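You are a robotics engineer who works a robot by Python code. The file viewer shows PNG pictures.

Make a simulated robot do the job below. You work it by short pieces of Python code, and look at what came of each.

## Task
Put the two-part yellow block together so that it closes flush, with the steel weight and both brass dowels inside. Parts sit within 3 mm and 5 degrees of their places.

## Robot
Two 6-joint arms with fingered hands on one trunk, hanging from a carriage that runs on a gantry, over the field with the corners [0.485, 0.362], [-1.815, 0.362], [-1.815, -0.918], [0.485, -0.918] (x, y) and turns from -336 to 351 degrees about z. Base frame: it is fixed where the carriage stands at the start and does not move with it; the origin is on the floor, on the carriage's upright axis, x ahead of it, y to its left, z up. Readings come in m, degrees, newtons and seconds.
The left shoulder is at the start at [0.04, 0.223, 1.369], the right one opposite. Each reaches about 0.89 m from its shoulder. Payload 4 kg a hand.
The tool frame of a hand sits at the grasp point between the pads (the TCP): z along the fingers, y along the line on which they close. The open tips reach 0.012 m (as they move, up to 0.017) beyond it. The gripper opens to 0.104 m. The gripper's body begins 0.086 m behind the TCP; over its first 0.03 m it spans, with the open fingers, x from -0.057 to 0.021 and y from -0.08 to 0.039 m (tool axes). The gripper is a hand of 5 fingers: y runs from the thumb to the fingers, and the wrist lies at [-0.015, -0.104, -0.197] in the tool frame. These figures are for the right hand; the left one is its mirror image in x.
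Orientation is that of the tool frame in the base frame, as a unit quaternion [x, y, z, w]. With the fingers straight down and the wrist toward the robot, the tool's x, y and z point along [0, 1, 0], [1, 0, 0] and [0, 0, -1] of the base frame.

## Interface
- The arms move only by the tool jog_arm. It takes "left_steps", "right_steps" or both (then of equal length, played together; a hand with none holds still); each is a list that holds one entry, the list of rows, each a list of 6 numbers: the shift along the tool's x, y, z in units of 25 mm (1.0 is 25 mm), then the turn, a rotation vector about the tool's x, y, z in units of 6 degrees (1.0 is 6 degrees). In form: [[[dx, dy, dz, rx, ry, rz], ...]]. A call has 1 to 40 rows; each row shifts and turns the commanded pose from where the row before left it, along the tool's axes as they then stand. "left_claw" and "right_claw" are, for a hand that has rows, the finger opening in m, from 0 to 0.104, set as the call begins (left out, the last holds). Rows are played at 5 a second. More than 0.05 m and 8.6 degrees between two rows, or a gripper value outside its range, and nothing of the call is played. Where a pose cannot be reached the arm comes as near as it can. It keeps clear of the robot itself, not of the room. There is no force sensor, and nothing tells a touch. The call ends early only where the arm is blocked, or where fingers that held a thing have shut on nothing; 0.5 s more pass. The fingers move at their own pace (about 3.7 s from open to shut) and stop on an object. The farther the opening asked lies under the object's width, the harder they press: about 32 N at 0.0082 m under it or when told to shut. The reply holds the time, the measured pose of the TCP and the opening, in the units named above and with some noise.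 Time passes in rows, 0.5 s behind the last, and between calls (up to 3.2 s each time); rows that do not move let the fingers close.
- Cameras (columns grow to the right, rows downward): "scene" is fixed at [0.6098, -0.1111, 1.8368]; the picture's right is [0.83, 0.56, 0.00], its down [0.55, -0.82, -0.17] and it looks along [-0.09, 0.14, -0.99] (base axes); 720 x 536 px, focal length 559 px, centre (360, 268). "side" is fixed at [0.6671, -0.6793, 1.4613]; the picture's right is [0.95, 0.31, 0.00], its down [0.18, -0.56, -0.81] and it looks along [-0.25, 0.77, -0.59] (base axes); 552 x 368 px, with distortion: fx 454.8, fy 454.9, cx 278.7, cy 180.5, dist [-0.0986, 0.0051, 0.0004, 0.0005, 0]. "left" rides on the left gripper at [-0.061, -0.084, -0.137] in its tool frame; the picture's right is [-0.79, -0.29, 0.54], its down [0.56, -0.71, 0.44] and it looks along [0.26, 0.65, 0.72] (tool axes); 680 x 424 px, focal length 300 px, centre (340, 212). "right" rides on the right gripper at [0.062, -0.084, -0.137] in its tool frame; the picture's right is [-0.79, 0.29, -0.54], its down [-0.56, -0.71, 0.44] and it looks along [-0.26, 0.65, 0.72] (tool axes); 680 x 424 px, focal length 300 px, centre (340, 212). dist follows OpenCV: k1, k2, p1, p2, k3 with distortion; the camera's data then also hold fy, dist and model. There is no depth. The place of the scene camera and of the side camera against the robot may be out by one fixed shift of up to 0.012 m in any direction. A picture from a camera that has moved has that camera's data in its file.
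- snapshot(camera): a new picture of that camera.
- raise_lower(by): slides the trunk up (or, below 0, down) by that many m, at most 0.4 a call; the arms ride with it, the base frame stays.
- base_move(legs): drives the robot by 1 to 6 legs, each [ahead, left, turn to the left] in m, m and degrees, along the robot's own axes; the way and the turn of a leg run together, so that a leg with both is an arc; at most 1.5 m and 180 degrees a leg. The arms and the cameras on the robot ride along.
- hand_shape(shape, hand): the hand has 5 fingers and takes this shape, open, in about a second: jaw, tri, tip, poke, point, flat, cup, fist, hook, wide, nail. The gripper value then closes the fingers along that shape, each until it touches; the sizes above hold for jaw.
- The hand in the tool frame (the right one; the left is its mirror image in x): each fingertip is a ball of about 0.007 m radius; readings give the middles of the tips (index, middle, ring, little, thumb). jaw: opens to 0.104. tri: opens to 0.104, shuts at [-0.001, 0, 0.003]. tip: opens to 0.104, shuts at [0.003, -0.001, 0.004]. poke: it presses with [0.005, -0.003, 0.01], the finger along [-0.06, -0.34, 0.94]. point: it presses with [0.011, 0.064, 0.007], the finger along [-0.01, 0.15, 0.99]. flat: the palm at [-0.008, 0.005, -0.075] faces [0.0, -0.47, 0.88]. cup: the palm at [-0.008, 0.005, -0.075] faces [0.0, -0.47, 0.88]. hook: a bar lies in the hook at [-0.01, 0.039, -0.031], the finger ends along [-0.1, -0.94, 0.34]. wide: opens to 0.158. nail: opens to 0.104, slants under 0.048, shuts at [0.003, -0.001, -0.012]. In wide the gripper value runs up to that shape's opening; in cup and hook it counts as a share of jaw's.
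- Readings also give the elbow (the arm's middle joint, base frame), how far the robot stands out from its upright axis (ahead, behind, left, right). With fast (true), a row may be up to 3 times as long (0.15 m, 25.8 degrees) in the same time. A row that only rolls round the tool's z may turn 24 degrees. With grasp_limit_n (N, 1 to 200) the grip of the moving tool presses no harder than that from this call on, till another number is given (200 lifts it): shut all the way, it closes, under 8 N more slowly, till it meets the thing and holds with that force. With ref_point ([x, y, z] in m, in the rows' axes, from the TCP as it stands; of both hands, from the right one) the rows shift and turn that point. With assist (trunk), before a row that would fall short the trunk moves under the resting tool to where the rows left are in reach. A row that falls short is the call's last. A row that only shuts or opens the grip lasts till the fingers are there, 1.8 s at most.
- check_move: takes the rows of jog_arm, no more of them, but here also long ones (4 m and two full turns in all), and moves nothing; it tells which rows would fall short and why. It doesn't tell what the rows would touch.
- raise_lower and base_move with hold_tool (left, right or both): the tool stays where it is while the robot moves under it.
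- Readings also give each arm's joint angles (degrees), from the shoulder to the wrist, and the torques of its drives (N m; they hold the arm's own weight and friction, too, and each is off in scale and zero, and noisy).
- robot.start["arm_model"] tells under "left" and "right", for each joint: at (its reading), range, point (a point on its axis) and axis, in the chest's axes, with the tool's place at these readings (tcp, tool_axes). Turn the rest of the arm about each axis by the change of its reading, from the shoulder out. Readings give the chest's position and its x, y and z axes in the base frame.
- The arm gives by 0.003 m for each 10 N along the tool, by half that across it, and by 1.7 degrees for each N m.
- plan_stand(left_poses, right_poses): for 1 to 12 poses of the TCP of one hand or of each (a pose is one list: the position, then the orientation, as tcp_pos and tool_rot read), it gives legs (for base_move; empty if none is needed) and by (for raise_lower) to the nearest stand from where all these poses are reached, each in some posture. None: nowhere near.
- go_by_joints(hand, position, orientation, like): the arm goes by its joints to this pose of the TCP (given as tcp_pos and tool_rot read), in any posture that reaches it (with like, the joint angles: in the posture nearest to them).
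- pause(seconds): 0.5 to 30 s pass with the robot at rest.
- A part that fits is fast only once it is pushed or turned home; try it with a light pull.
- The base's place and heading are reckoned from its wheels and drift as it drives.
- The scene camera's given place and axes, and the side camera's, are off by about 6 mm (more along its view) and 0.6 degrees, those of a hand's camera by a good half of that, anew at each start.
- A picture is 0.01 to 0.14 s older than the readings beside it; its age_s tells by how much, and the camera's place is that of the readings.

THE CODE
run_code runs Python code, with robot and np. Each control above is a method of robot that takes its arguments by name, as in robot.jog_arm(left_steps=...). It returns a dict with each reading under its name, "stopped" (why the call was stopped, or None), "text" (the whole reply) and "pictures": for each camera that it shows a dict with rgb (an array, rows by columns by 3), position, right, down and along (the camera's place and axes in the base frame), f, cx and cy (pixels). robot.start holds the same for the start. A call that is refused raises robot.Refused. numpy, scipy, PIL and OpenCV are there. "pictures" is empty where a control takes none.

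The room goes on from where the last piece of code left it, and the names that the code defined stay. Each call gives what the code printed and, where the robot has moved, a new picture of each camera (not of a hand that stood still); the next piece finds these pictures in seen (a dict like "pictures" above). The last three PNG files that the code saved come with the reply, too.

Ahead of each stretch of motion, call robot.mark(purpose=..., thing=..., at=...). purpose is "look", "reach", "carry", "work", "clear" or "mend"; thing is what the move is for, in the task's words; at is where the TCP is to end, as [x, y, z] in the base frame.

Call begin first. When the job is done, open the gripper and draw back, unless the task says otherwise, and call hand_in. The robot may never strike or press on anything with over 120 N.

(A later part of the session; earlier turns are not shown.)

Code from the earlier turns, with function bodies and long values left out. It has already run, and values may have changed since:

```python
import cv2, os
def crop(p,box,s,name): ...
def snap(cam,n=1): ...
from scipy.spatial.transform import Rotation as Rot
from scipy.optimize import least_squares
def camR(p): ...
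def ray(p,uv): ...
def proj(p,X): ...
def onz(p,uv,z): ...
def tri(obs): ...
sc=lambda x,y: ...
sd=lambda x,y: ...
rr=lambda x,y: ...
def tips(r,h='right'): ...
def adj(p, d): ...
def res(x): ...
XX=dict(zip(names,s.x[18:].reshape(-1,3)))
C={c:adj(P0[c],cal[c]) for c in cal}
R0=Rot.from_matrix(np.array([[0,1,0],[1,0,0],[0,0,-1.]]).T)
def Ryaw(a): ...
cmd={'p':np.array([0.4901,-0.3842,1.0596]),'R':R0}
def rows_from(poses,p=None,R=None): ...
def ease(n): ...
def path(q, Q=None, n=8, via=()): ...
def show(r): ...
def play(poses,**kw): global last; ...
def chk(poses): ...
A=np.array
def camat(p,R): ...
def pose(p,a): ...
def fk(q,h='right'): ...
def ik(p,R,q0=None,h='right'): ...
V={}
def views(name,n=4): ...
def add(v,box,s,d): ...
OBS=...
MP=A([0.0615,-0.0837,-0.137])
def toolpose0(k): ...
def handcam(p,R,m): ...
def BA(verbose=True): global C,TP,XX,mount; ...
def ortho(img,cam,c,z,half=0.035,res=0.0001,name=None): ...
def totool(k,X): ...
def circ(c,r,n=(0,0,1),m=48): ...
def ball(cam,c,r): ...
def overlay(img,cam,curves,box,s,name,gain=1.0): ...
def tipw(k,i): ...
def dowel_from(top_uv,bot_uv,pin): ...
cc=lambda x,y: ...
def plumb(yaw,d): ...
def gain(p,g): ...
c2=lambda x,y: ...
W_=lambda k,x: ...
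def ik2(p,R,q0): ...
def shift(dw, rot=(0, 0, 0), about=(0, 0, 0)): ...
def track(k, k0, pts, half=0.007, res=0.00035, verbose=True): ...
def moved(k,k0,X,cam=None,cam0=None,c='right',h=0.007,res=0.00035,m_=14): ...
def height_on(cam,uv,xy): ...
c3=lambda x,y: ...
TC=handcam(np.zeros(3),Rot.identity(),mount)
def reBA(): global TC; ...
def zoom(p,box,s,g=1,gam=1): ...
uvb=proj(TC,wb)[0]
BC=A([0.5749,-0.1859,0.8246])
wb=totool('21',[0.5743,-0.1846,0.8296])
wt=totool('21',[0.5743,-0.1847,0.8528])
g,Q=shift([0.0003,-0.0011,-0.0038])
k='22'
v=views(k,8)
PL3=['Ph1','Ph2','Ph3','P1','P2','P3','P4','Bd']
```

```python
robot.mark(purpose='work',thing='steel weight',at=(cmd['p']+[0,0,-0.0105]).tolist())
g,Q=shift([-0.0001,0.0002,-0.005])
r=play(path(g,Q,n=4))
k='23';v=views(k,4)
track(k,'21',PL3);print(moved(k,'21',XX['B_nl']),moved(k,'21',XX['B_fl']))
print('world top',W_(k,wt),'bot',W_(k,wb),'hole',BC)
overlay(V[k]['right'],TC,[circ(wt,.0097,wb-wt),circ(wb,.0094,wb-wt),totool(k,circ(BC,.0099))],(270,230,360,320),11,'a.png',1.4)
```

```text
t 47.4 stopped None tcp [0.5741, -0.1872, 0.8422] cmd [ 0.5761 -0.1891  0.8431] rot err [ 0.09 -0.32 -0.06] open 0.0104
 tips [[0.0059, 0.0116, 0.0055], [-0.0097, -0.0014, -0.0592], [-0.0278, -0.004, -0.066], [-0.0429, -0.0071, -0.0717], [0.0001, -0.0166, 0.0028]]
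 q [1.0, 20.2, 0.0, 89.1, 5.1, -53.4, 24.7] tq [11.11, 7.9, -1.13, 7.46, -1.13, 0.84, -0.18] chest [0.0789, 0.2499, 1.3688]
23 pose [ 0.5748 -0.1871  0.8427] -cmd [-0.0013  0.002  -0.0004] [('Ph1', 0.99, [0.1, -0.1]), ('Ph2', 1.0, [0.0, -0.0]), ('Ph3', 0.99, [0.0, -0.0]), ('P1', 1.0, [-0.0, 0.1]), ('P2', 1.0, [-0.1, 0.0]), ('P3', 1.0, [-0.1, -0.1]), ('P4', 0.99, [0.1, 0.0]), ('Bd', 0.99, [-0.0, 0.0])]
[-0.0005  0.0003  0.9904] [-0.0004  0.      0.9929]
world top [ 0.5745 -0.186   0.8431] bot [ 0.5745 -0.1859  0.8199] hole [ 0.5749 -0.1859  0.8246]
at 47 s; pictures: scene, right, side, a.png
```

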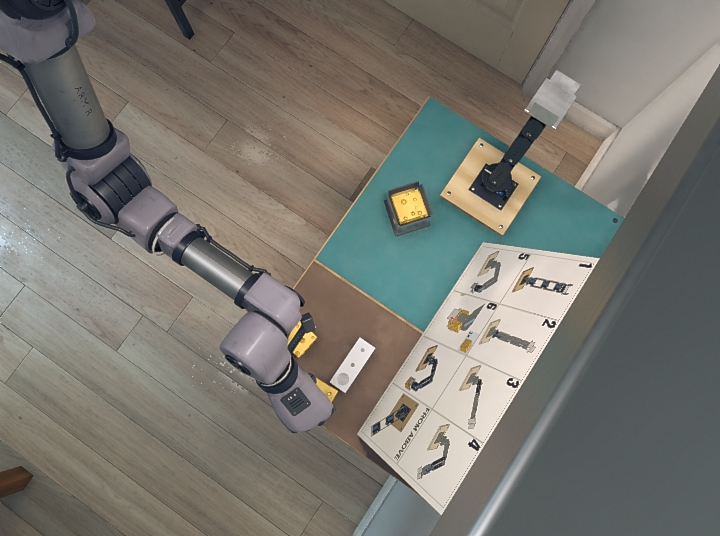

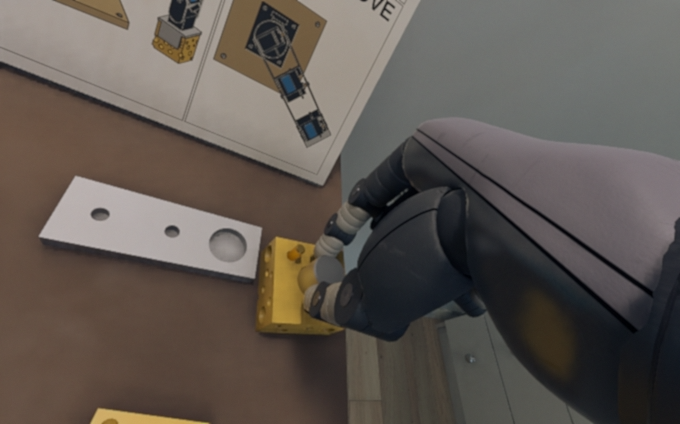

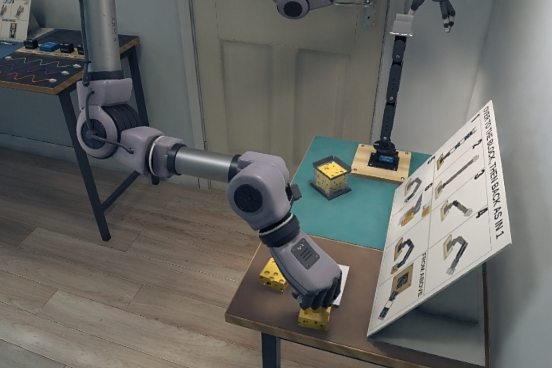

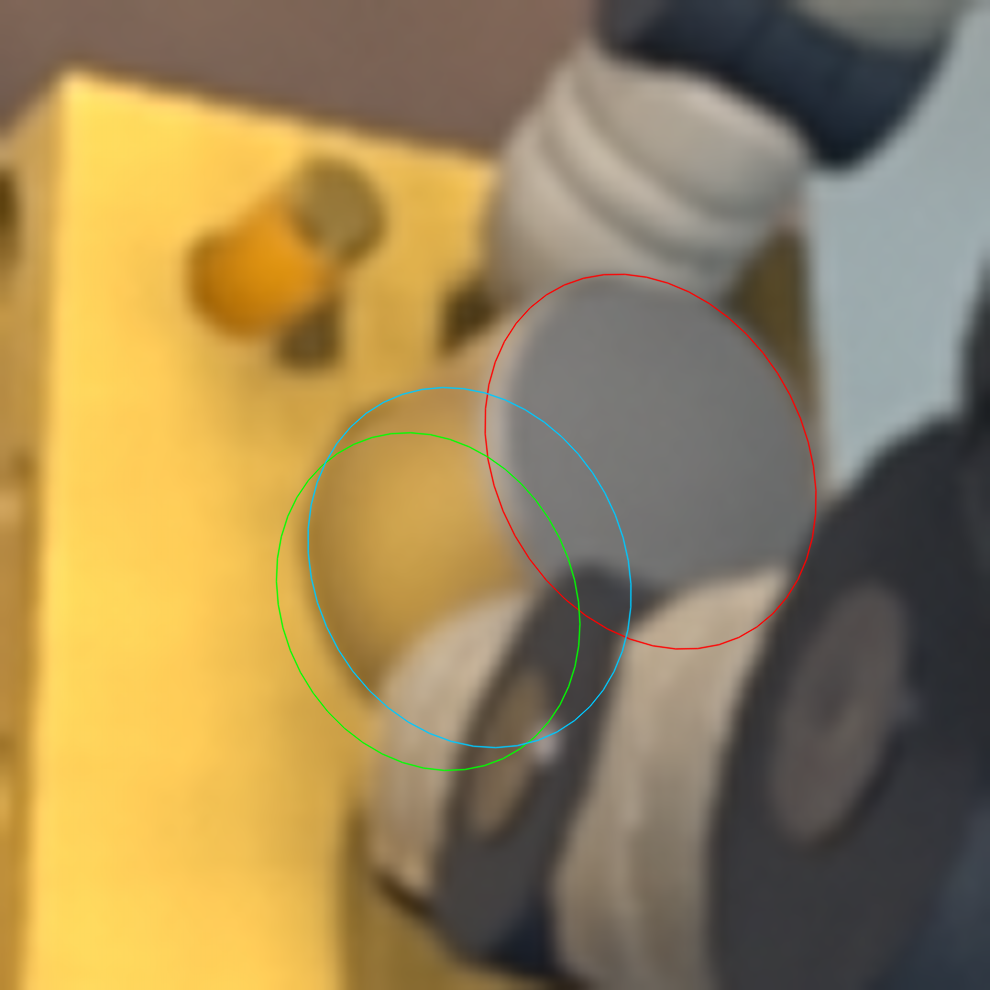

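```python
g,Q=shift([0.0002,0,-0.005])
r=play(path(g,Q,n=3))
assert abs(r['right_tcp_pos'][2]-g[2])<0.003
p=cmd['p'].copy()
Tc=np.mean([XX[n] for n in('T1','T2','T3','T4')],0);print(Tc)
e=(XX['T2']-XX['T1'])+(XX['T3']-XX['T4']);f_=(XX['T1']-XX['T4'])+(XX['T2']-XX['T3']);Tyaw=(np.degrees(np.arctan2(e[1],e[0]))+np.degrees(np.arctan2(f_[1],f_[0]))-90)/2;print(Tyaw)
robot.mark(purpose='clear',thing='steel weight',at=(p+[0,0,0.012]).tolist())
r=play([(p+[0,0,z],Q) for z in (0,0,0.001,0.006,0.013)],right_claw=0.036)
Rt=Ryaw(Tyaw);g=A([Tc[0],Tc[1],0.862]);p=cmd['p'].copy()
robot.mark(purpose='reach',thing='upper half of the yellow block',at=[float(Tc[0]),float(Tc[1]),0.818])
r=play(path(g,Rt,n=8,via=[p+[0,0,0.025],g+[0,0,0.012]]),right_claw=0.085)
last=robot.hand_shape(shape='tri',hand='right');show(last)
k='24';v=views(k,8)
crop(gain(v['side'],1.1),(290,265,360,335),14,'c.png')
crop(gain(v['right'],1.3),(200,190,400,400),5,'a.png')
```

```text
t 48.3 stopped None tcp [0.5756, -0.1878, 0.8366] cmd [ 0.5763 -0.1891  0.8381] rot err [ 0.09 -0.32 -0.06] open 0.0104
 tips [[0.0059, 0.0116, 0.0055], [-0.0097, -0.0014, -0.0592], [-0.0278, -0.004, -0.066], [-0.0429, -0.0071, -0.0717], [0.0001, -0.0166, 0.0028]]
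 q [1.1, 19.9, 0.0, 88.1, 4.8, -52.5, 24.5] tq [10.53, 7.83, -1.0, 7.05, -1.03, 0.69, -0.18] chest [0.0789, 0.2498, 1.3688]
[ 0.4855 -0.1231  0.825 ]
-8.59322740112988
t 50.7 stopped None tcp [0.5751, -0.1887, 0.8516] cmd [ 0.5763 -0.1891  0.8511] rot err [-0.13 -0.19 -0.12] open 0.0376
 tips [[0.0076, 0.0242, 0.0037], [-0.01, -0.0036, -0.0473], [-0.026, -0.0067, -0.0555], [-0.0421, -0.0102, -0.0619], [0.0, -0.0259, 0.0024]]
 q [0.7, 20.7, 0.0, 90.7, 5.4, -54.8, 25.0] tq [10.8, 7.69, -1.02, 7.11, -1.13, 0.6, -0.23] chest [0.0789, 0.2498, 1.3688]
t 52.9 stopped None tcp [0.4823, -0.1209, 0.8633] cmd [ 0.4855 -0.1231  0.862 ] rot err [-0.06  0.25  0.01] open 0.0838
 tips [[0.0094, 0.0478, 0.0042], [-0.01, -0.0036, -0.0473], [-0.026, -0.0067, -0.0555], [-0.0421, -0.0102, -0.0619], [-0.0006, -0.051, 0.003]]
 q [-15.5, 19.8, 0.0, 111.6, 8.3, -59.4, 18.4] tq [6.28, 7.35, -1.19, 7.27, -0.9, 0.69, -0.17] chest [0.0789, 0.2498, 1.3688]
t 53.8 stopped None tcp [0.4824, -0.121, 0.8634] cmd [ 0.4855 -0.1231  0.862 ] rot err [-0.06  0.25  0.01] open 0.1
 tips [[0.0113, 0.0569, 0.0037], [-0.0106, 0.0533, 0.0037], [-0.026, -0.0067, -0.0555], [-0.0421, -0.0102, -0.0619], [-0.0004, -0.0593, 0.0023]]
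 q [-15.4, 19.8, 0.0, 111.6, 8.3, -59.4, 18.4] tq [5.96, 6.79, -1.04, 7.59, -0.98, 0.75, -0.17] chest [0.0789, 0.2498, 1.3688]
at 54 s; pictures: scene, right, side, c.png, a.png
```

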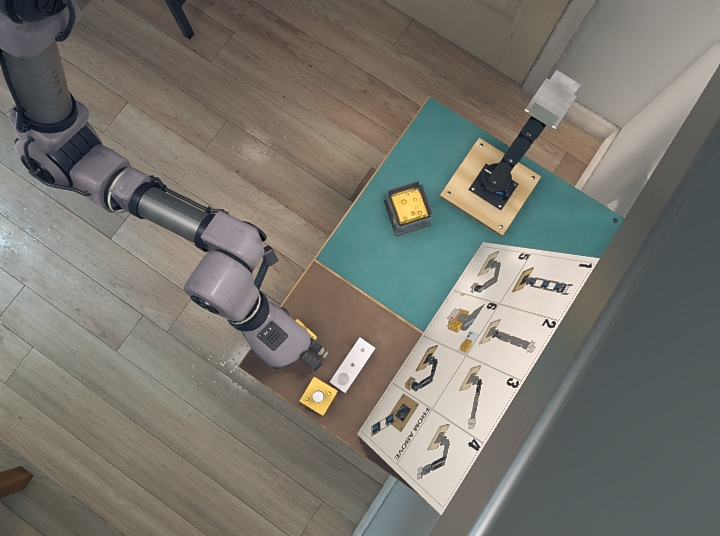

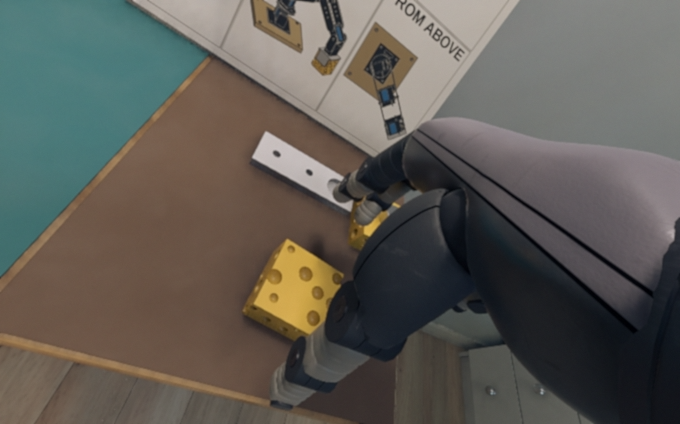

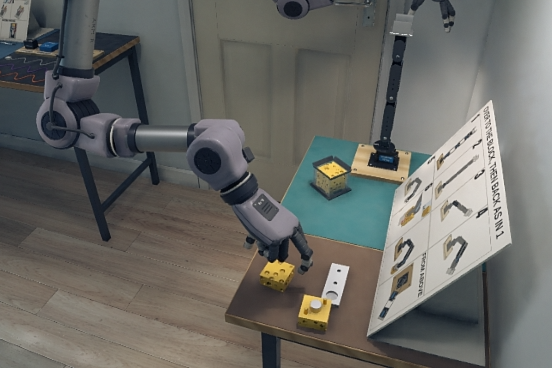

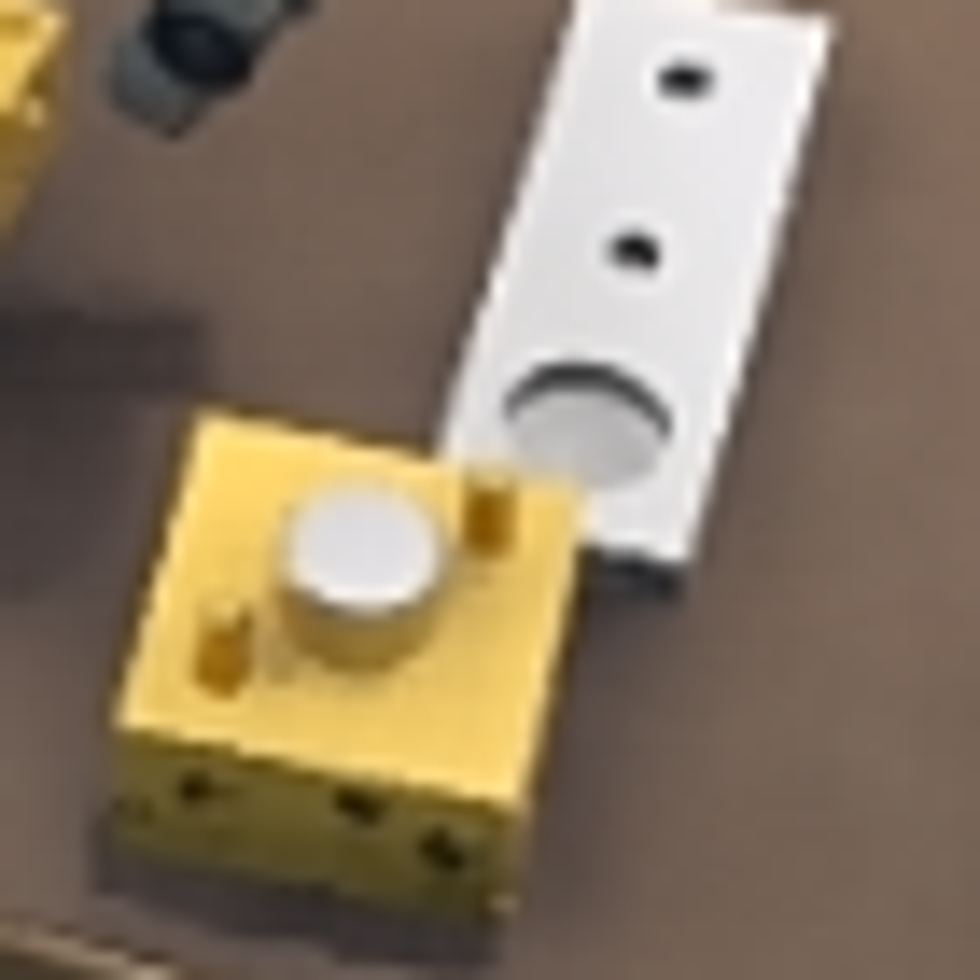

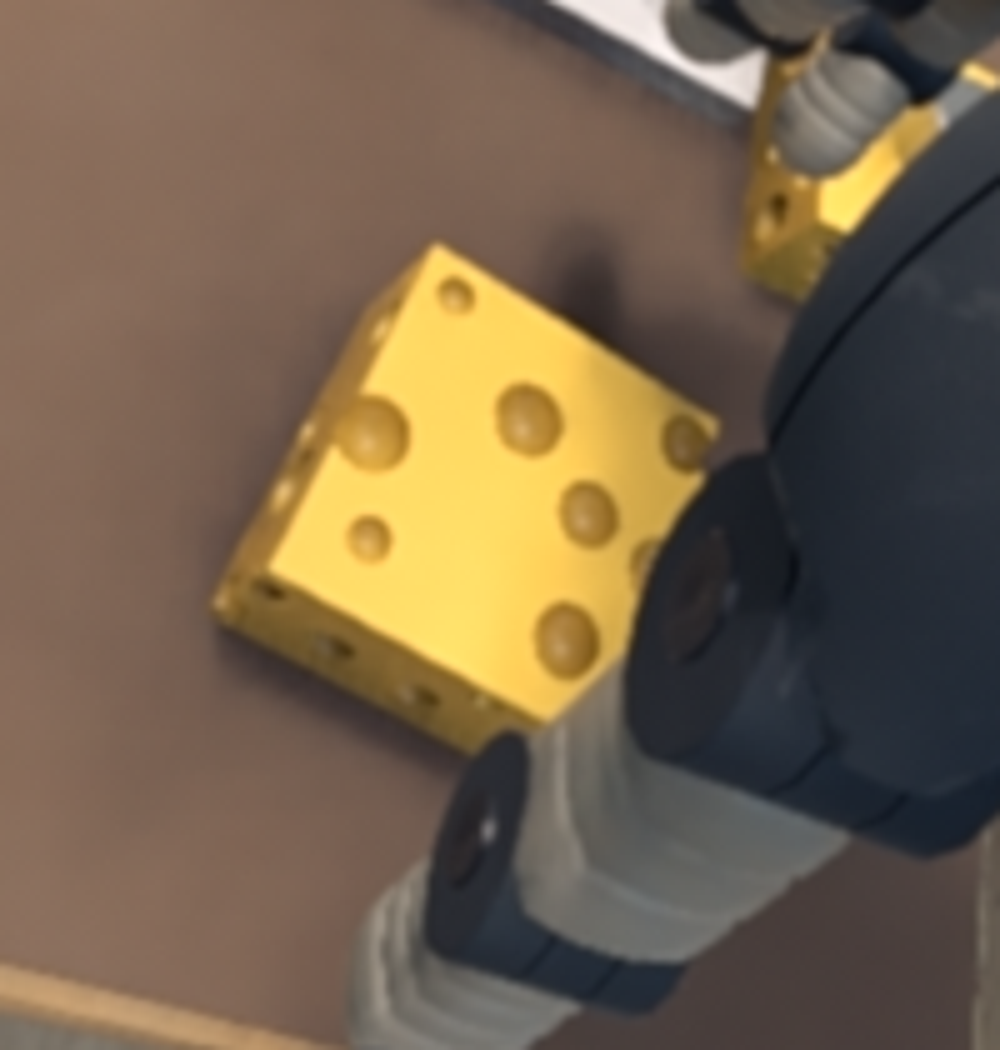

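```python
from scipy.ndimage import map_coordinates, gaussian_filter1d
add('24',(200,190),5,dict(T1=(269,568),T2=(436,240),T3=(722,423)))
add('14',(0,40),3,dict(T1=(86,371),T2=(468,380),T3=(527,611),T4=(110,668),P1=(659,266),P2=(773,267),Ph1=(745,313),Ph2=(800,406),Ph3=(854,501)))
for n,X,uv,mx in track('24','21',['Ph1','Ph2','P1','P2']): OBS.append(('24',n,tuple(uv)))
reBA()
print({n:XX[n] for n in('T1','T2','T3','T4')})
def edgepts(img,cam,a,b_,n=16,rng=3,t0=.1,t1=.9,minc=6):
    I=(np.clip(img['avg'][...,:2].mean(2),0,255)/255)**1.6*255;out=[]
    for s in np.linspace(t0,t1,n):
        u=proj(cam,a+(b_-a)*s)[0];d=proj(cam,a+(b_-a)*(s+.01))[0]-u;d/=np.linalg.norm(d);nn=A([-d[1],d[0]])
        ts=np.arange(-rng-1,rng+1.01,.1)
        pr=np.mean([map_coordinates(I,(u+d*o+np.outer(ts,nn)-.5).T[::-1],order=1) for o in(-1,0,1)],0)
        gr=np.abs(gaussian_filter1d(pr,6,order=1))*10;gr[:10]=0;gr[-10:]=0;i=gr.argmax()
        if gr[i]>minc and 10<i<len(ts)-11: out.append((s,u+nn*ts[i],nn))
    return out
HS=0.0243;HT=0.0243
SG=A([[-1,1],[1,1],[1,-1],[-1,-1]])  # nl, fl, fr, nr
def corner(i,z=0,hs=None): return A([*(SG[i%4]*(hs or HS)),z])
def sqfit(img,cam,c,yaw,edges=(0,1,2,3),fixs=False):
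    x=A([c[0],c[1],yaw,HS]);z=c[2]
    P=lambda x,i:Rot.from_euler('z',x[2],degrees=True).apply(corner(i,0,x[3]))+[x[0],x[1],z]
    for it in range(2):
        E=[(i,)+e for i in edges for e in edgepts(img,cam,P(x,i),P(x,i+1),rng=2.5 if it==0 else 1.5)]
        s=least_squares(lambda x:np.r_[[(proj(cam,P(x,i)*(1-t)+P(x,i+1)*t)[0]-u)@nn for i,t,u,nn in E],(x[3]-HS)*(1e5 if fixs else 10)],x,x_scale=[.001,.001,1,.001],loss='cauchy',f_scale=.15);x=s.x
    return x,len(E),np.median(np.abs(s.fun)).round(2)
Tc=np.mean([XX[n] for n in('T1','T2','T3','T4')],0);Tc[2]=0.8247
for kk,c in [('24','right'),('14','right'),('19','scene'),('19','side')]: print('T',kk,c,sqfit(V[kk][c],C[kk if c=='right' else c],Tc,-8.6))
for kk,c in [('2','right'),('1','right'),('0','scene'),('0','side')]: print('B0',kk,c,sqfit(V[kk][c],C[kk if c=='right' else c],A([*XX['B_c'][:2],0.8247]),4.2))
for kk,c in [('24','scene'),('24','side')]: print('B',kk,c,sqfit(V[kk][c],C[c],A([0.5745,-0.1858,0.8247]),3.8))
print(XX['B_c'],XX['B_h1'],XX['B_h2'])
print('weight top',height_on(C['side'],(290+364/14,265+549/14),(0.5742,-0.1858)))
```

```text
24 pose [ 0.4839 -0.1215  0.8625] -cmd [-0.0016  0.0016  0.0005] [('Ph1', 0.93, [-0.2, -0.4]), ('Ph2', 0.93, [0.1, -0.5]), ('P1', 0.98, [0.1, 0.2]), ('P2', 0.99, [-0.1, 0.6])]
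cost 92.6394984423765 n 260 mount [-0.0052  0.0007  0.0008  0.004  -0.002   0.0025] sd [0.0004 0.0004 0.0005 0.0018 0.0018 0.0016]
0 [ 0.4906 -0.3836  1.0595] [ 0.0005  0.0007 -0.0002 -0.0003 -0.0002  0.0005]
1 [ 0.57   -0.1342  1.0603] [ 0.0001 -0.      0.0001 -0.0005 -0.0004  0.001 ]
12 [ 0.4692 -0.0744  0.8214] [-0.0001  0.0001 -0.0001 -0.0001 -0.      0.0001]
14 [ 0.5645 -0.2014  0.8485] [-0.0001 -0.0001 -0.0002 -0.0004  0.      0.0001]
19 [ 0.4717 -0.0391  0.8227] [ 0.0001 -0.0002  0.0001  0.      0.      0.    ]
2 [ 0.6045 -0.1424  0.9186] [ 0.0002 -0.0001 -0.0007  0.0002  0.0002 -0.0008]
21 [ 0.5746 -0.1859  0.8525] [ 0.      0.0006  0.0008  0.0007 -0.0006  0.0017]
24 [ 0.4836 -0.1215  0.8628] [-0.      0.0001  0.0002 -0.0001 -0.0005  0.0005]
3 [ 0.6249 -0.1443  0.8413] [ 0.0001  0.0002  0.0003 -0.      0.0004 -0.0014]
4 [ 0.6235 -0.1432  0.821 ] [-0.0003 -0.0006  0.0001  0.0001  0.0001 -0.0003]
6 [ 0.588  -0.1713  0.8503] [ 0.0001 -0.     -0.0005  0.0002 -0.0001 -0.0007]
big 0 B_nr [-0.6884  0.2737]
big side D2b [ 0.4154 -0.6822]
big 1 B_nr [ 0.7934 -0.0306]
0 right 0 [0.4412 0.8118]
0 right 1 [-0.9946  0.8988]
0 right 4 [ 1.3337 -2.3408]
0 scene 0 [-0.4419 -0.0019]
0 side 3 [-0.2027  0.4955]
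0 side 2 [ 0.3385 -1.1479]
2 right 0 [0.0963 1.7589]
2 side 4 [-0.4284 -0.7579]
3 right 0 [-0.124   0.1072]
3 side 4 [-0.1689 -1.0952]
{'T1': array([ 0.4647, -0.0956,  0.8257]), 'T2': array([ 0.5135, -0.1024,  0.8253]), 'T3': array([ 0.506 , -0.1511,  0.8256]), 'T4': array([ 0.4576, -0.1438,  0.8253])}
T 24 right (array([ 0.4856, -0.1236, -8.292 ,  0.0245]), 48, np.float64(0.09))
T 14 right (array([ 0.4856, -0.1229, -8.3478,  0.0245]), 59, np.float64(0.08))
T 19 scene (array([ 0.4856, -0.1233, -8.0965,  0.0247]), 64, np.float64(0.08))
T 19 side (array([ 0.4852, -0.1231, -8.2145,  0.0246]), 64, np.float64(0.01))
B0 2 right (array([ 0.5749, -0.1844,  4.0843,  0.0244]), 56, np.float64(0.01))
B0 1 right (array([ 0.5749, -0.1845,  4.0855,  0.0245]), 64, np.float64(0.01))
B0 0 scene (array([ 0.5748, -0.1843,  4.3109,  0.0247]), 64, np.float64(0.06))
B0 0 side (array([ 0.575 , -0.1848,  3.9557,  0.0246]), 64, np.float64(0.08))
B 24 scene (array([ 0.574 , -0.1856,  3.6521,  0.0247]), 64, np.float64(0.08))
B 24 side (array([ 0.5742, -0.1861,  2.9796,  0.0246]), 62, np.float64(0.09))
[ 0.5745 -0.1845  0.8247] [ 0.5619 -0.1993  0.8248] [ 0.5878 -0.1693  0.8248]
weight top (np.float64(0.8353235186531139), array([-0.1468, -0.0114]))
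at 54 s; pictures: none, as the robot has not moved
```

```python
HS=0.0244;Tc=A([0.4855,-0.1233,0.8252]);Tyaw=-8.3;Rt=Ryaw(Tyaw)
g=Tc-Rt.apply([-0.0005,-0.001,-0.0065])+[0.0011,-0.0019,0]
r=play(path(g,Rt,n=7),right_claw=0.060)
k='25';v=views(k,6)
track(k,'24',['Ph1','Ph2','P1','P2','T1','T2'])
print(totool(k,Tc))
```

```text
t 55.9 stopped None tcp [0.4864, -0.124, 0.8186] cmd [ 0.4877 -0.1248  0.8187] rot err [ 0.01  0.16 -0.11] open 0.0595
 tips [[0.0094, 0.0371, 0.0043], [-0.0105, 0.037, 0.0035], [-0.026, -0.0067, -0.0555], [-0.0421, -0.0102, -0.0619], [-0.0001, -0.038, 0.0033]]
 q [-14.2, 17.3, 0.0, 103.3, 7.8, -52.4, 15.3] tq [5.67, 6.79, -1.27, 7.75, -0.92, 0.76, -0.17] chest [0.0789, 0.2498, 1.3688]
25 pose [ 0.4854 -0.1234  0.8198] -cmd [-0.0023  0.0014  0.0011] [('Ph1', 0.99, [0.1, 0.0]), ('Ph2', 1.0, [-0.0, 0.1]), ('P1', 0.99, [-0.1, -0.2]), ('P2', 1.0, [0.0, -0.0]), ('T1', 0.93, [0.2, 0.4]), ('T2', 0.98, [-0.3, -0.4])]
[ 0.0002  0.0001 -0.0054]
at 56 s; pictures: scene, right, side
```

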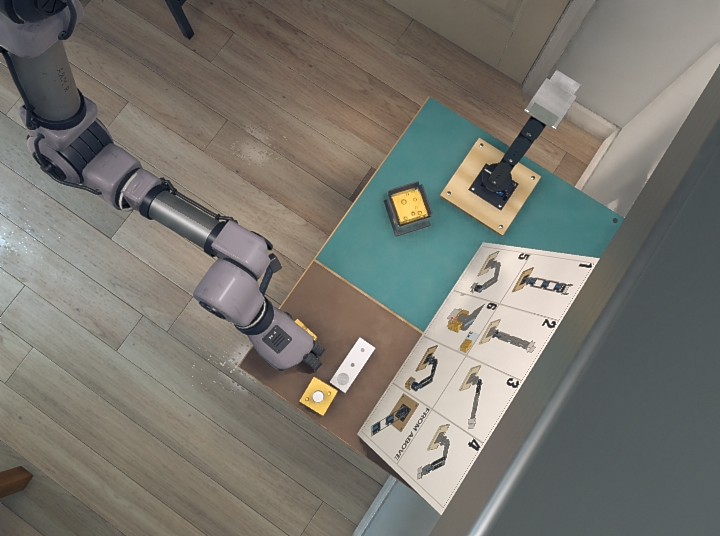

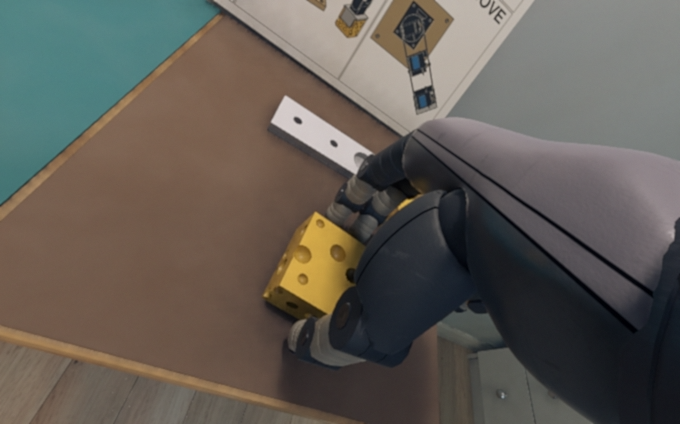

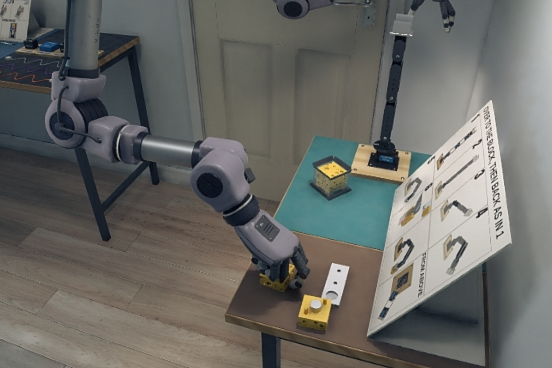

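```python
r=play([(cmd['p'],Rt)]*7,right_claw=0.0,grasp_limit_n=7.8)
k='26';v=views(k,8)
track(k,'25',['Ph1','Ph2','P1','P2'])
def box(c,R,h=HT):
    top=A([c+R.apply(corner(i)) for i in range(5)]);bot=A([c+R.apply(corner(i,-h)) for i in range(5)])
    return [top,bot,A([top[0],bot[0]]),A([top[1],bot[1]])]
Rz=lambda a:Rot.from_euler('z',a,degrees=True)
overlay(V[k]['right'],C[k],box(Tc,Rz(Tyaw)),(250,190,390,350),7,'a.png',1.3)
overlay(V['25']['right'],C['25'],box(Tc,Rz(Tyaw)),(250,190,390,350),7,'b.png',1.3)
```

```text
t 58.3 stopped None tcp [0.4864, -0.124, 0.8187] cmd [ 0.4877 -0.1248  0.8187] rot err [ 0.01  0.16 -0.11] open 0.0426
 tips [[0.0079, 0.0287, 0.0043], [-0.01, 0.0282, 0.0039], [-0.0265, -0.0047, -0.0651], [-0.0432, -0.0081, -0.0704], [0.0, -0.0311, 0.0028]]
 q [-14.3, 17.3, 0.0, 103.3, 7.8, -52.4, 15.3] tq [5.97, 6.68, -1.13, 7.53, -0.93, 0.69, -0.21] chest [0.0789, 0.2498, 1.3688]
26 pose [ 0.4864 -0.1232  0.8189] -cmd [-0.0012  0.0017  0.0002] [('Ph1', 1.0, [0.0, -0.0]), ('Ph2', 1.0, [0.2, 0.0]), ('P1', 1.0, [-0.1, 0.1]), ('P2', 1.0, [-0.1, -0.2])]
at 58 s; pictures: scene, right, side, a.png, b.png
```

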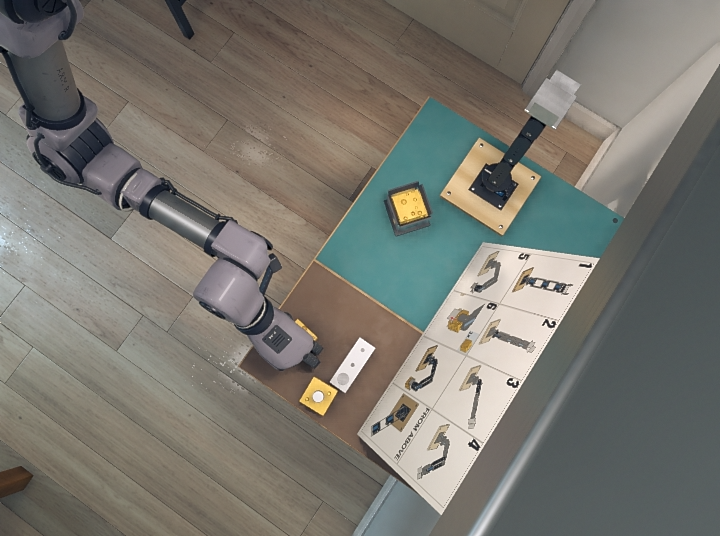

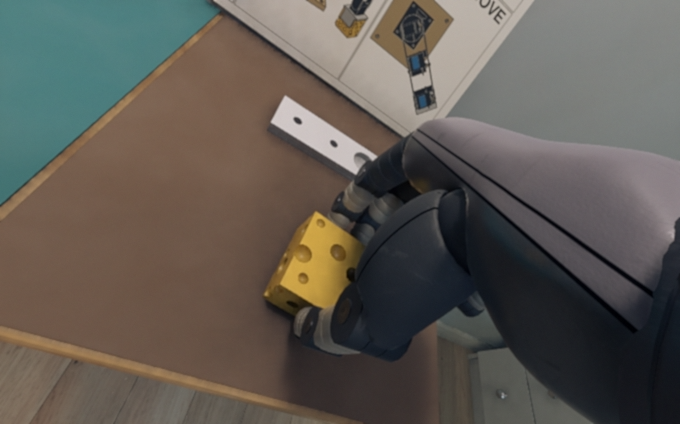

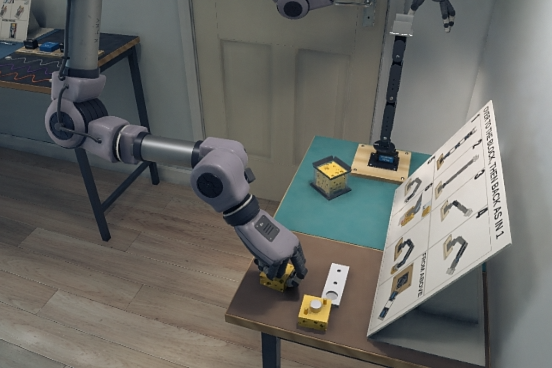

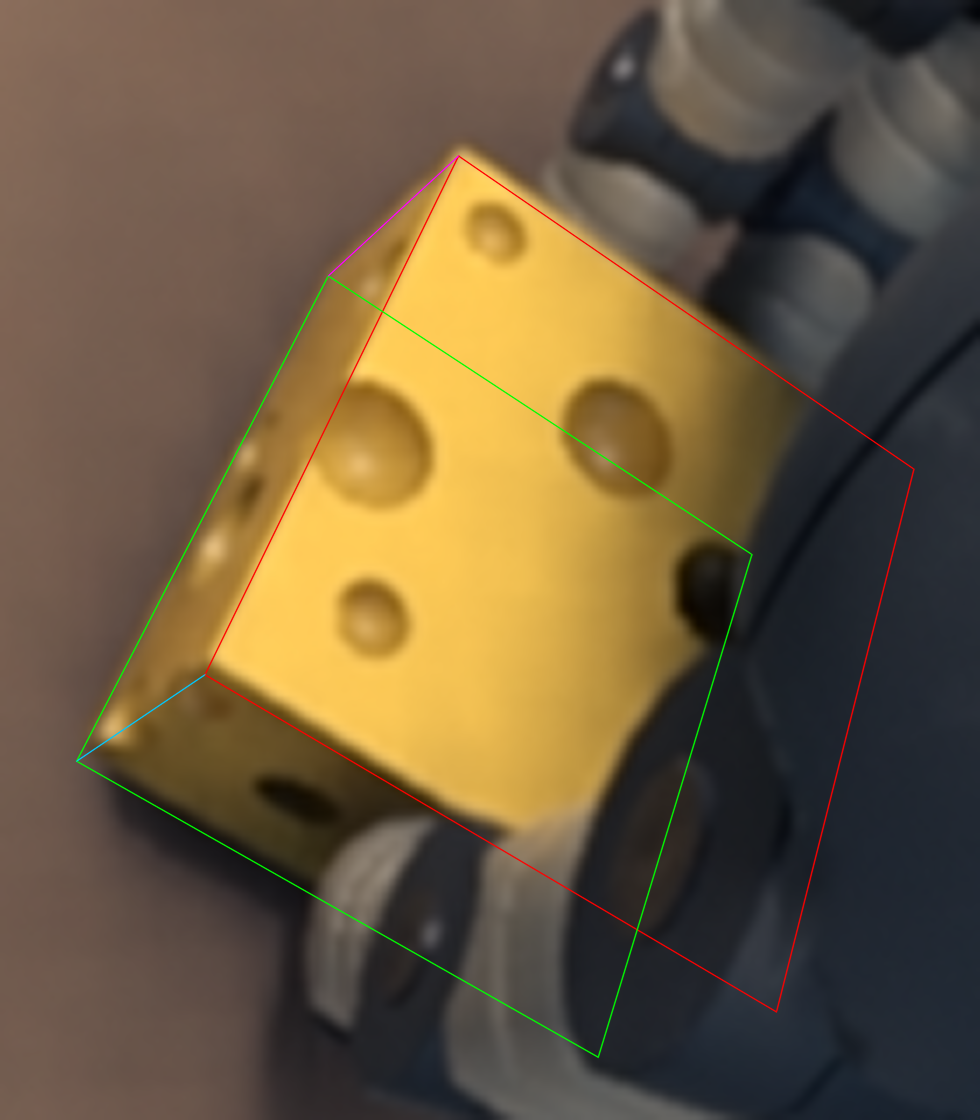

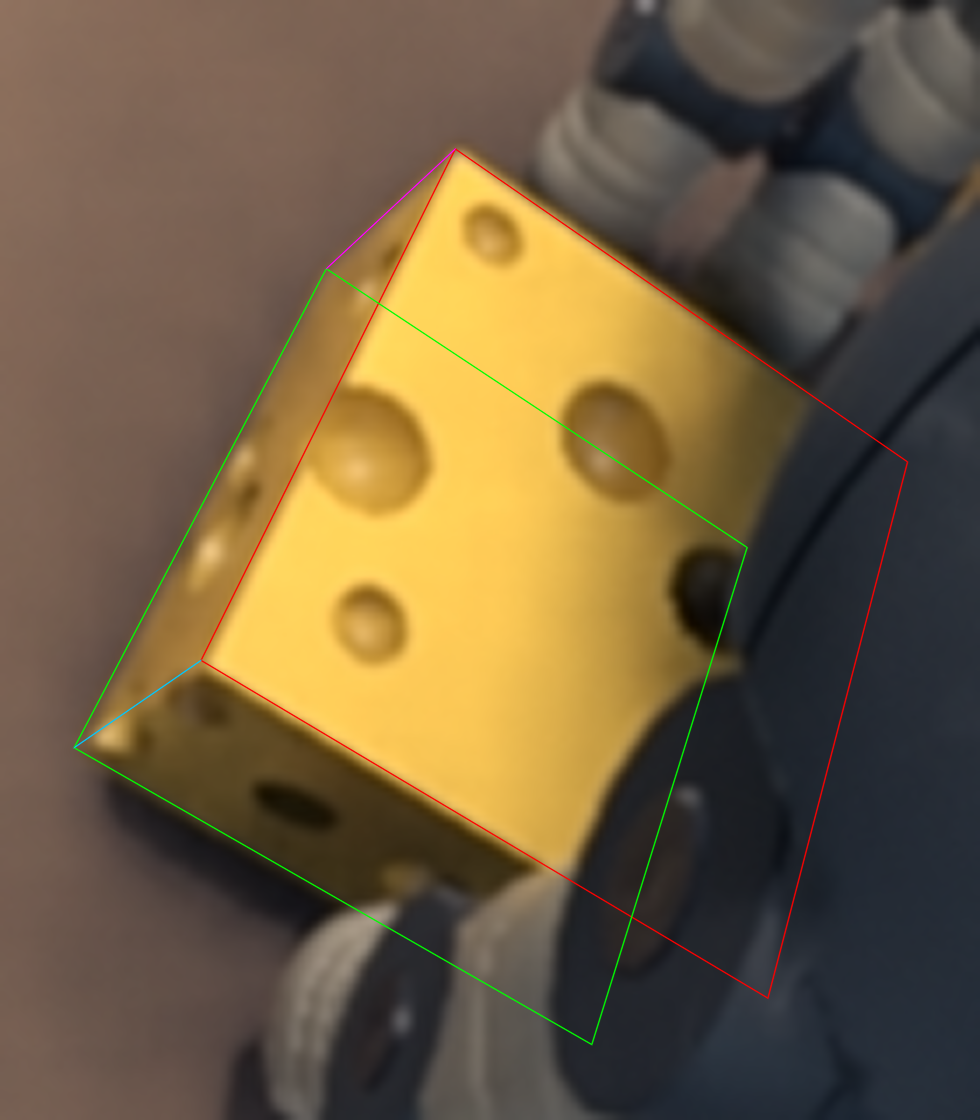

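```python
# edges of the held half that the hand camera sees: (corner a, corner b, t0, t1)
EH=[(corner(0),corner(1),.04,.36),(corner(0),corner(1),.62,.96),(corner(1),corner(2),.05,.55),(corner(0),corner(3),.05,.45),(corner(0,-HT),corner(1,-HT),.15,.95),(corner(1),corner(1,-HT),.3,.85)]
def boxfit(views_,c,R,sp,sr,verbose=True):
    x=np.zeros(6);P=lambda x,q:c+x[:3]+(Rot.from_rotvec(x[3:])*R).apply(q)
    for it in range(2):
        E=[]
        for img,cam,eds in views_:
            e=[(a+(b_-a)*t_,u,nn,j) for j,(a,b_,t0,t1) in enumerate(eds) for t_,u,nn in edgepts(img,cam,P(x,a),P(x,b_),n=max(4,int(np.linalg.norm(b_-a)*(t1-t0)/.0017)),rng=2.5 if it==0 else 1.3,t0=t0,t1=t1,minc=3)]
            if e: E.append((cam,A([i[0] for i in e]),A([i[1] for i in e]),A([i[2] for i in e]),A([i[3] for i in e])))
        rs=lambda x:[((proj(cam,P(x,q))-u)*nn).sum(1) for cam,q,u,nn,j in E]
        s=least_squares(lambda x:np.r_[np.concatenate(rs(x))/.3,x[:3]/sp,np.degrees(x[3:])/sr],x,x_scale=[.001]*3+[.02]*3,loss='soft_l1');x=s.x
    if verbose:
        print(' d',(x[:3]*1000).round(2),np.degrees(x[3:]).round(2))
        for e_,r_ in zip(E,rs(x)): print('  ',[(int(j),int((e_[4]==j).sum()),float(np.median(r_[e_[4]==j]).round(2))) for j in np.unique(e_[4])])
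    return c+x[:3],Rot.from_rotvec(x[3:])*R
c_,R_=boxfit([(V['26']['right'],C['26'],EH[:4])],Tc+[0.0007,0,0],Rz(Tyaw),A([.003,.003,.0004]),A([.1,.1,2]))
hc=totool('26',c_);hR=TP['26'][1].inv()*R_;print(hc,np.degrees((R0*hR).as_rotvec()))
Bc=A([0.5741,-0.1857,0.8248]);Byaw=3.3
Rp=Rz(Byaw)*hR.inv()
g=Bc+[0,0,HT+0.016]-Rp.apply(hc)+[0.0010,-0.0015,0]
robot.mark(purpose='carry',thing='upper half of the yellow block',at=(g-[0,0,0.016]).tolist())
p=cmd['p'].copy()
ps=path(g,Rp,n=15,via=[p+[0,0,0.05],p+[0,0,0.065],g+[0,0,0.022],g+[0,0,0.014]])
print(A([q+Q.apply(hc)-[0,0,HT] for q,Q in ps]))
r=play(ps)
k='27';v=views(k,10)
track(k,'21',['Ph1','Ph2','Ph3','P1','P2'])
track(k,'6',['Ph1','Ph2','Ph3','P1','P2'])
hc1,hR1=boxfit([(V[k]['right'],TC,EH[:4])],hc,hR,A([.001,.001,.0006]),A([1,1,1]))
overlay(V[k]['right'],C[k],box(W_(k,hc1),TP[k][1]*hR1)+box(Bc,Rz(Byaw))[:3],(225,195,385,360),7,'a.png',1.3)
overlay(V[k]['side'],C['side'],box(W_(k,hc1),TP[k][1]*hR1)+box(Bc,Rz(Byaw))[:3],(285,275,345,335),17,'b.png',1.5)
```

```text
d [ 0.45 -0.1  -0.45] [ 0.01  0.03 -0.12]
   [(0, 9, 0.01), (1, 9, -0.01), (2, 14, -0.0), (3, 11, -0.0)]
[-0.0002  0.0002 -0.0058] [-0.0979  0.0672 -0.3275]
[[ 0.4879 -0.1251  0.8078]
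 [ 0.4883 -0.1253  0.8177]
 [ 0.4897 -0.1263  0.8284]
 [ 0.4934 -0.129   0.8385]
 [ 0.5004 -0.134   0.8469]
 [ 0.511  -0.1415  0.853 ]
 [ 0.5243 -0.151   0.8567]
 [ 0.5387 -0.1612  0.8581]
 [ 0.552  -0.1707  0.8576]
 [ 0.5625 -0.1783  0.8556]
 [ 0.5695 -0.1832  0.8527]
 [ 0.5733 -0.1859  0.8493]
 [ 0.5747 -0.1869  0.8459]
 [ 0.5751 -0.1872  0.843 ]
 [ 0.5751 -0.1872  0.8408]]
t 61.6 stopped None tcp [0.5732, -0.1864, 0.8607] cmd [ 0.5749 -0.1871  0.8593] rot err [-0.02 -0.02 -0.02] open 0.0426
 tips [[0.0079, 0.0287, 0.0043], [-0.01, 0.0282, 0.0039], [-0.0265, -0.0044, -0.0657], [-0.0437, -0.007, -0.0701], [0.0, -0.0311, 0.0028]]
 q [1.5, 28.4, 0.0, 92.1, 30.4, -56.4, -3.1] tq [10.21, 9.36, -1.07, 7.26, -0.84, 0.79, -0.16] chest [0.079, 0.2498, 1.3688]
27 pose [ 0.5729 -0.1859  0.86  ] -cmd [-0.002   0.0012  0.0007] [('Ph1', 0.99, [-0.0, -0.3]), ('Ph2', 0.99, [0.1, -0.1]), ('Ph3', 0.97, [-0.0, 0.1]), ('P1', 1.0, [0.0, 0.1]), ('P2', 1.0, [-0.1, 0.1])]
27 pose [ 0.5725 -0.186   0.8601] -cmd [-0.0023  0.0011  0.0008] [('Ph1', 0.99, [0.0, 0.2]), ('Ph2', 0.99, [-0.0, 0.1]), ('Ph3', 0.98, [-0.0, 0.0]), ('P1', 1.0, [0.0, -0.3]), ('P2', 1.0, [-0.0, -0.1])]
 d [0.12 0.03 0.06] [ 0.16 -0.52 -0.04]
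   [(0, 9, 0.0), (1, 9, -0.08), (2, 14, 0.01), (3, 11, -0.01)]
at 62 s; pictures: scene, right, side, a.png, b.png
```

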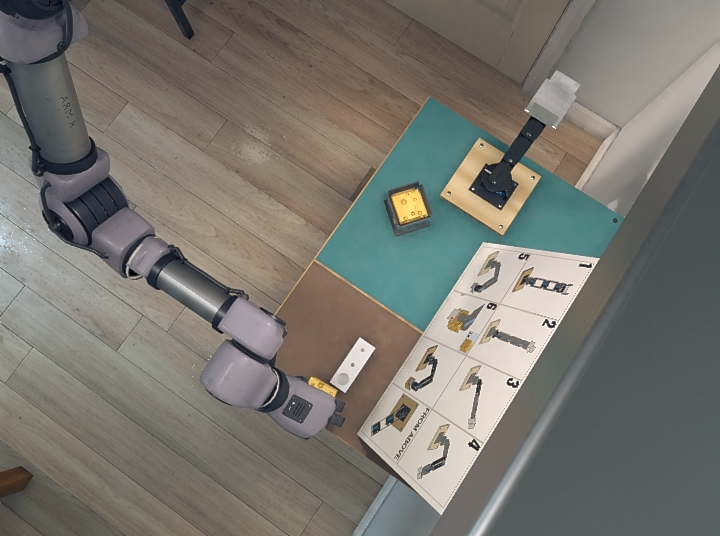

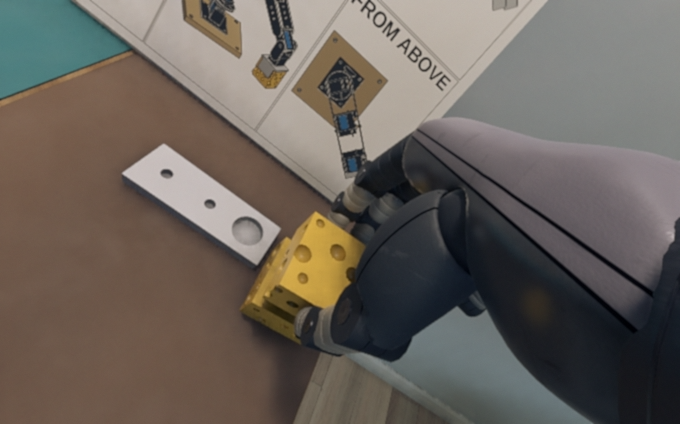

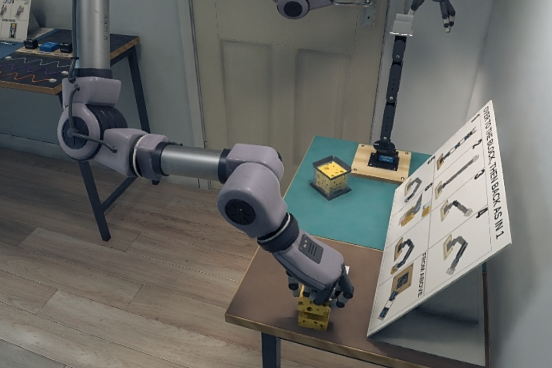

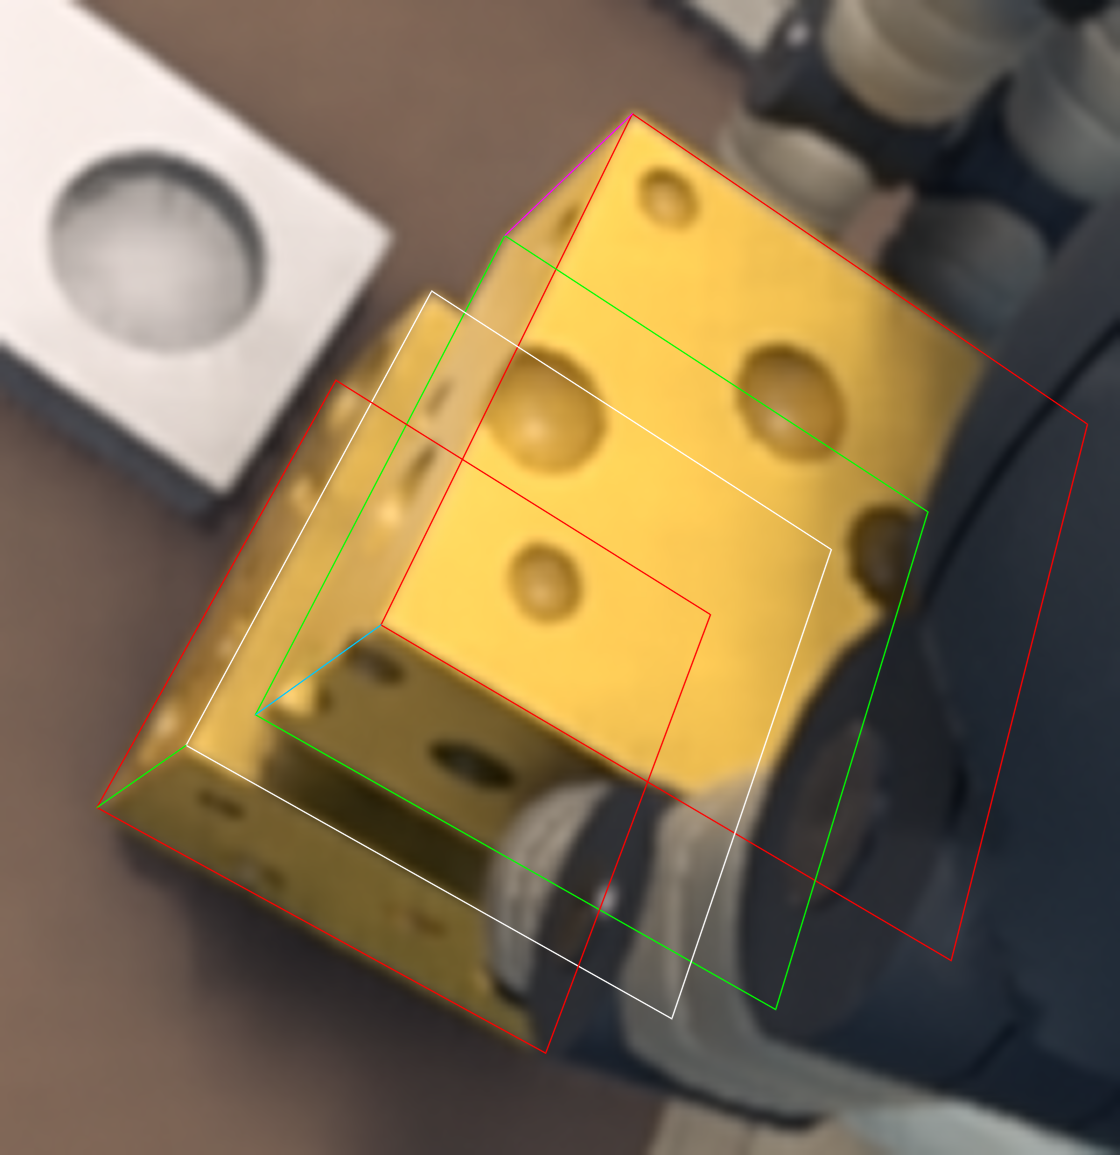

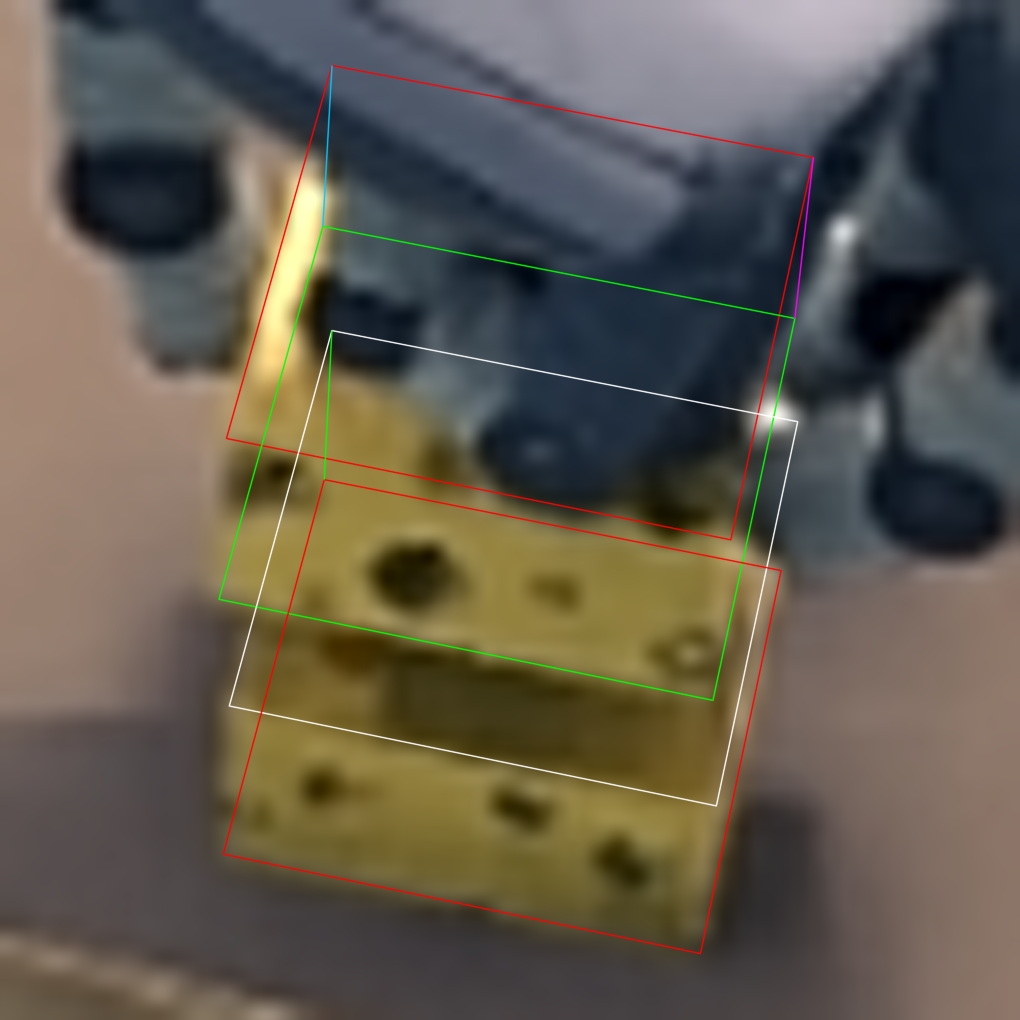

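```python
EB=[(corner(0),corner(3),.02,.11),(corner(0),corner(3),.25,.52),(corner(1),corner(2),.025,.05),(corner(1),corner(1,-HT),.15,.5),(corner(0,-HT),corner(1,-HT),.05,.5),(corner(0),corner(1),.03,.97)]
def rel(k,h=None,fitB=True):
    hc_,hR_=h or (hc1,hR1)
    Rw_=TP[k][1]*hR_;cb=W_(k,hc_)+Rw_.apply([0,0,-HT])
    print('top half underside',cb,'rot',Rw_.as_euler('xyz',degrees=True).round(2))
    if fitB:
        c,R=boxfit([(V[k]['right'],C[k],EB)],Bc,Rz(Byaw),A([.002,.002,.00005]),A([.02,.02,.7]));print('lower',c,R.as_euler('xyz',degrees=True).round(2))
rel('27');rel('27',(hc,hR),False)
ES=[(corner(0),corner(1),.04,.36),(corner(0),corner(1),.62,.96)]
overlay(V[k]['scene'],C['scene'],box(W_(k,hc1),TP[k][1]*hR1)[:1]+box(Bc,Rz(Byaw))[:1],(295,365,350,420),18,'b.png',1.0)
print(np.abs(V['27']['right']['avg'][215:290,295:350]-V['26']['right']['avg'][215:290,295:350]).mean())
for nm,(x,y) in dict(d1=(320,223),d2=(338,252),d3=(303,278),d4=(304,253)).items():
    a=V['26']['right']['avg'][y-8:y+9,x-8:x+9,1].astype(np.float32);b_=V['27']['right']['avg'][y-12:y+13,x-12:x+13,1].astype(np.float32)
    w=np.array([[1,0,4],[0,1,4]],np.float32);cc_,w=cv2.findTransformECC(a,b_,w,cv2.MOTION_TRANSLATION,(3,50,1e-5),None,1);print(nm,cc_,w[:,2]-4)
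```

```text
top half underside [ 0.5727 -0.1863  0.8416] rot [-0.56  0.19  3.33]
 d [ 0.   -0.12 -0.01] [-0.01  0.    0.57]
   [(0, 4, -0.06), (1, 7, 0.2), (2, 4, -0.11), (3, 5, 0.37), (4, 12, -0.3), (5, 26, 0.15)]
lower [ 0.5741 -0.1858  0.8248] [-0.01  0.    3.87]
top half underside [ 0.5728 -0.1862  0.8416] rot [-0.04  0.03  3.3 ]
12.609858585858586
d1 0.983382416255311 [-0.608  -0.0757]
d2 0.9377822088490881 [-0.5735 -0.4723]
d3 0.9886794438017064 [-0.308  -0.0321]
d4 0.9665315561706136 [-0.1769  0.0212]
at 62 s; pictures: b.png
```

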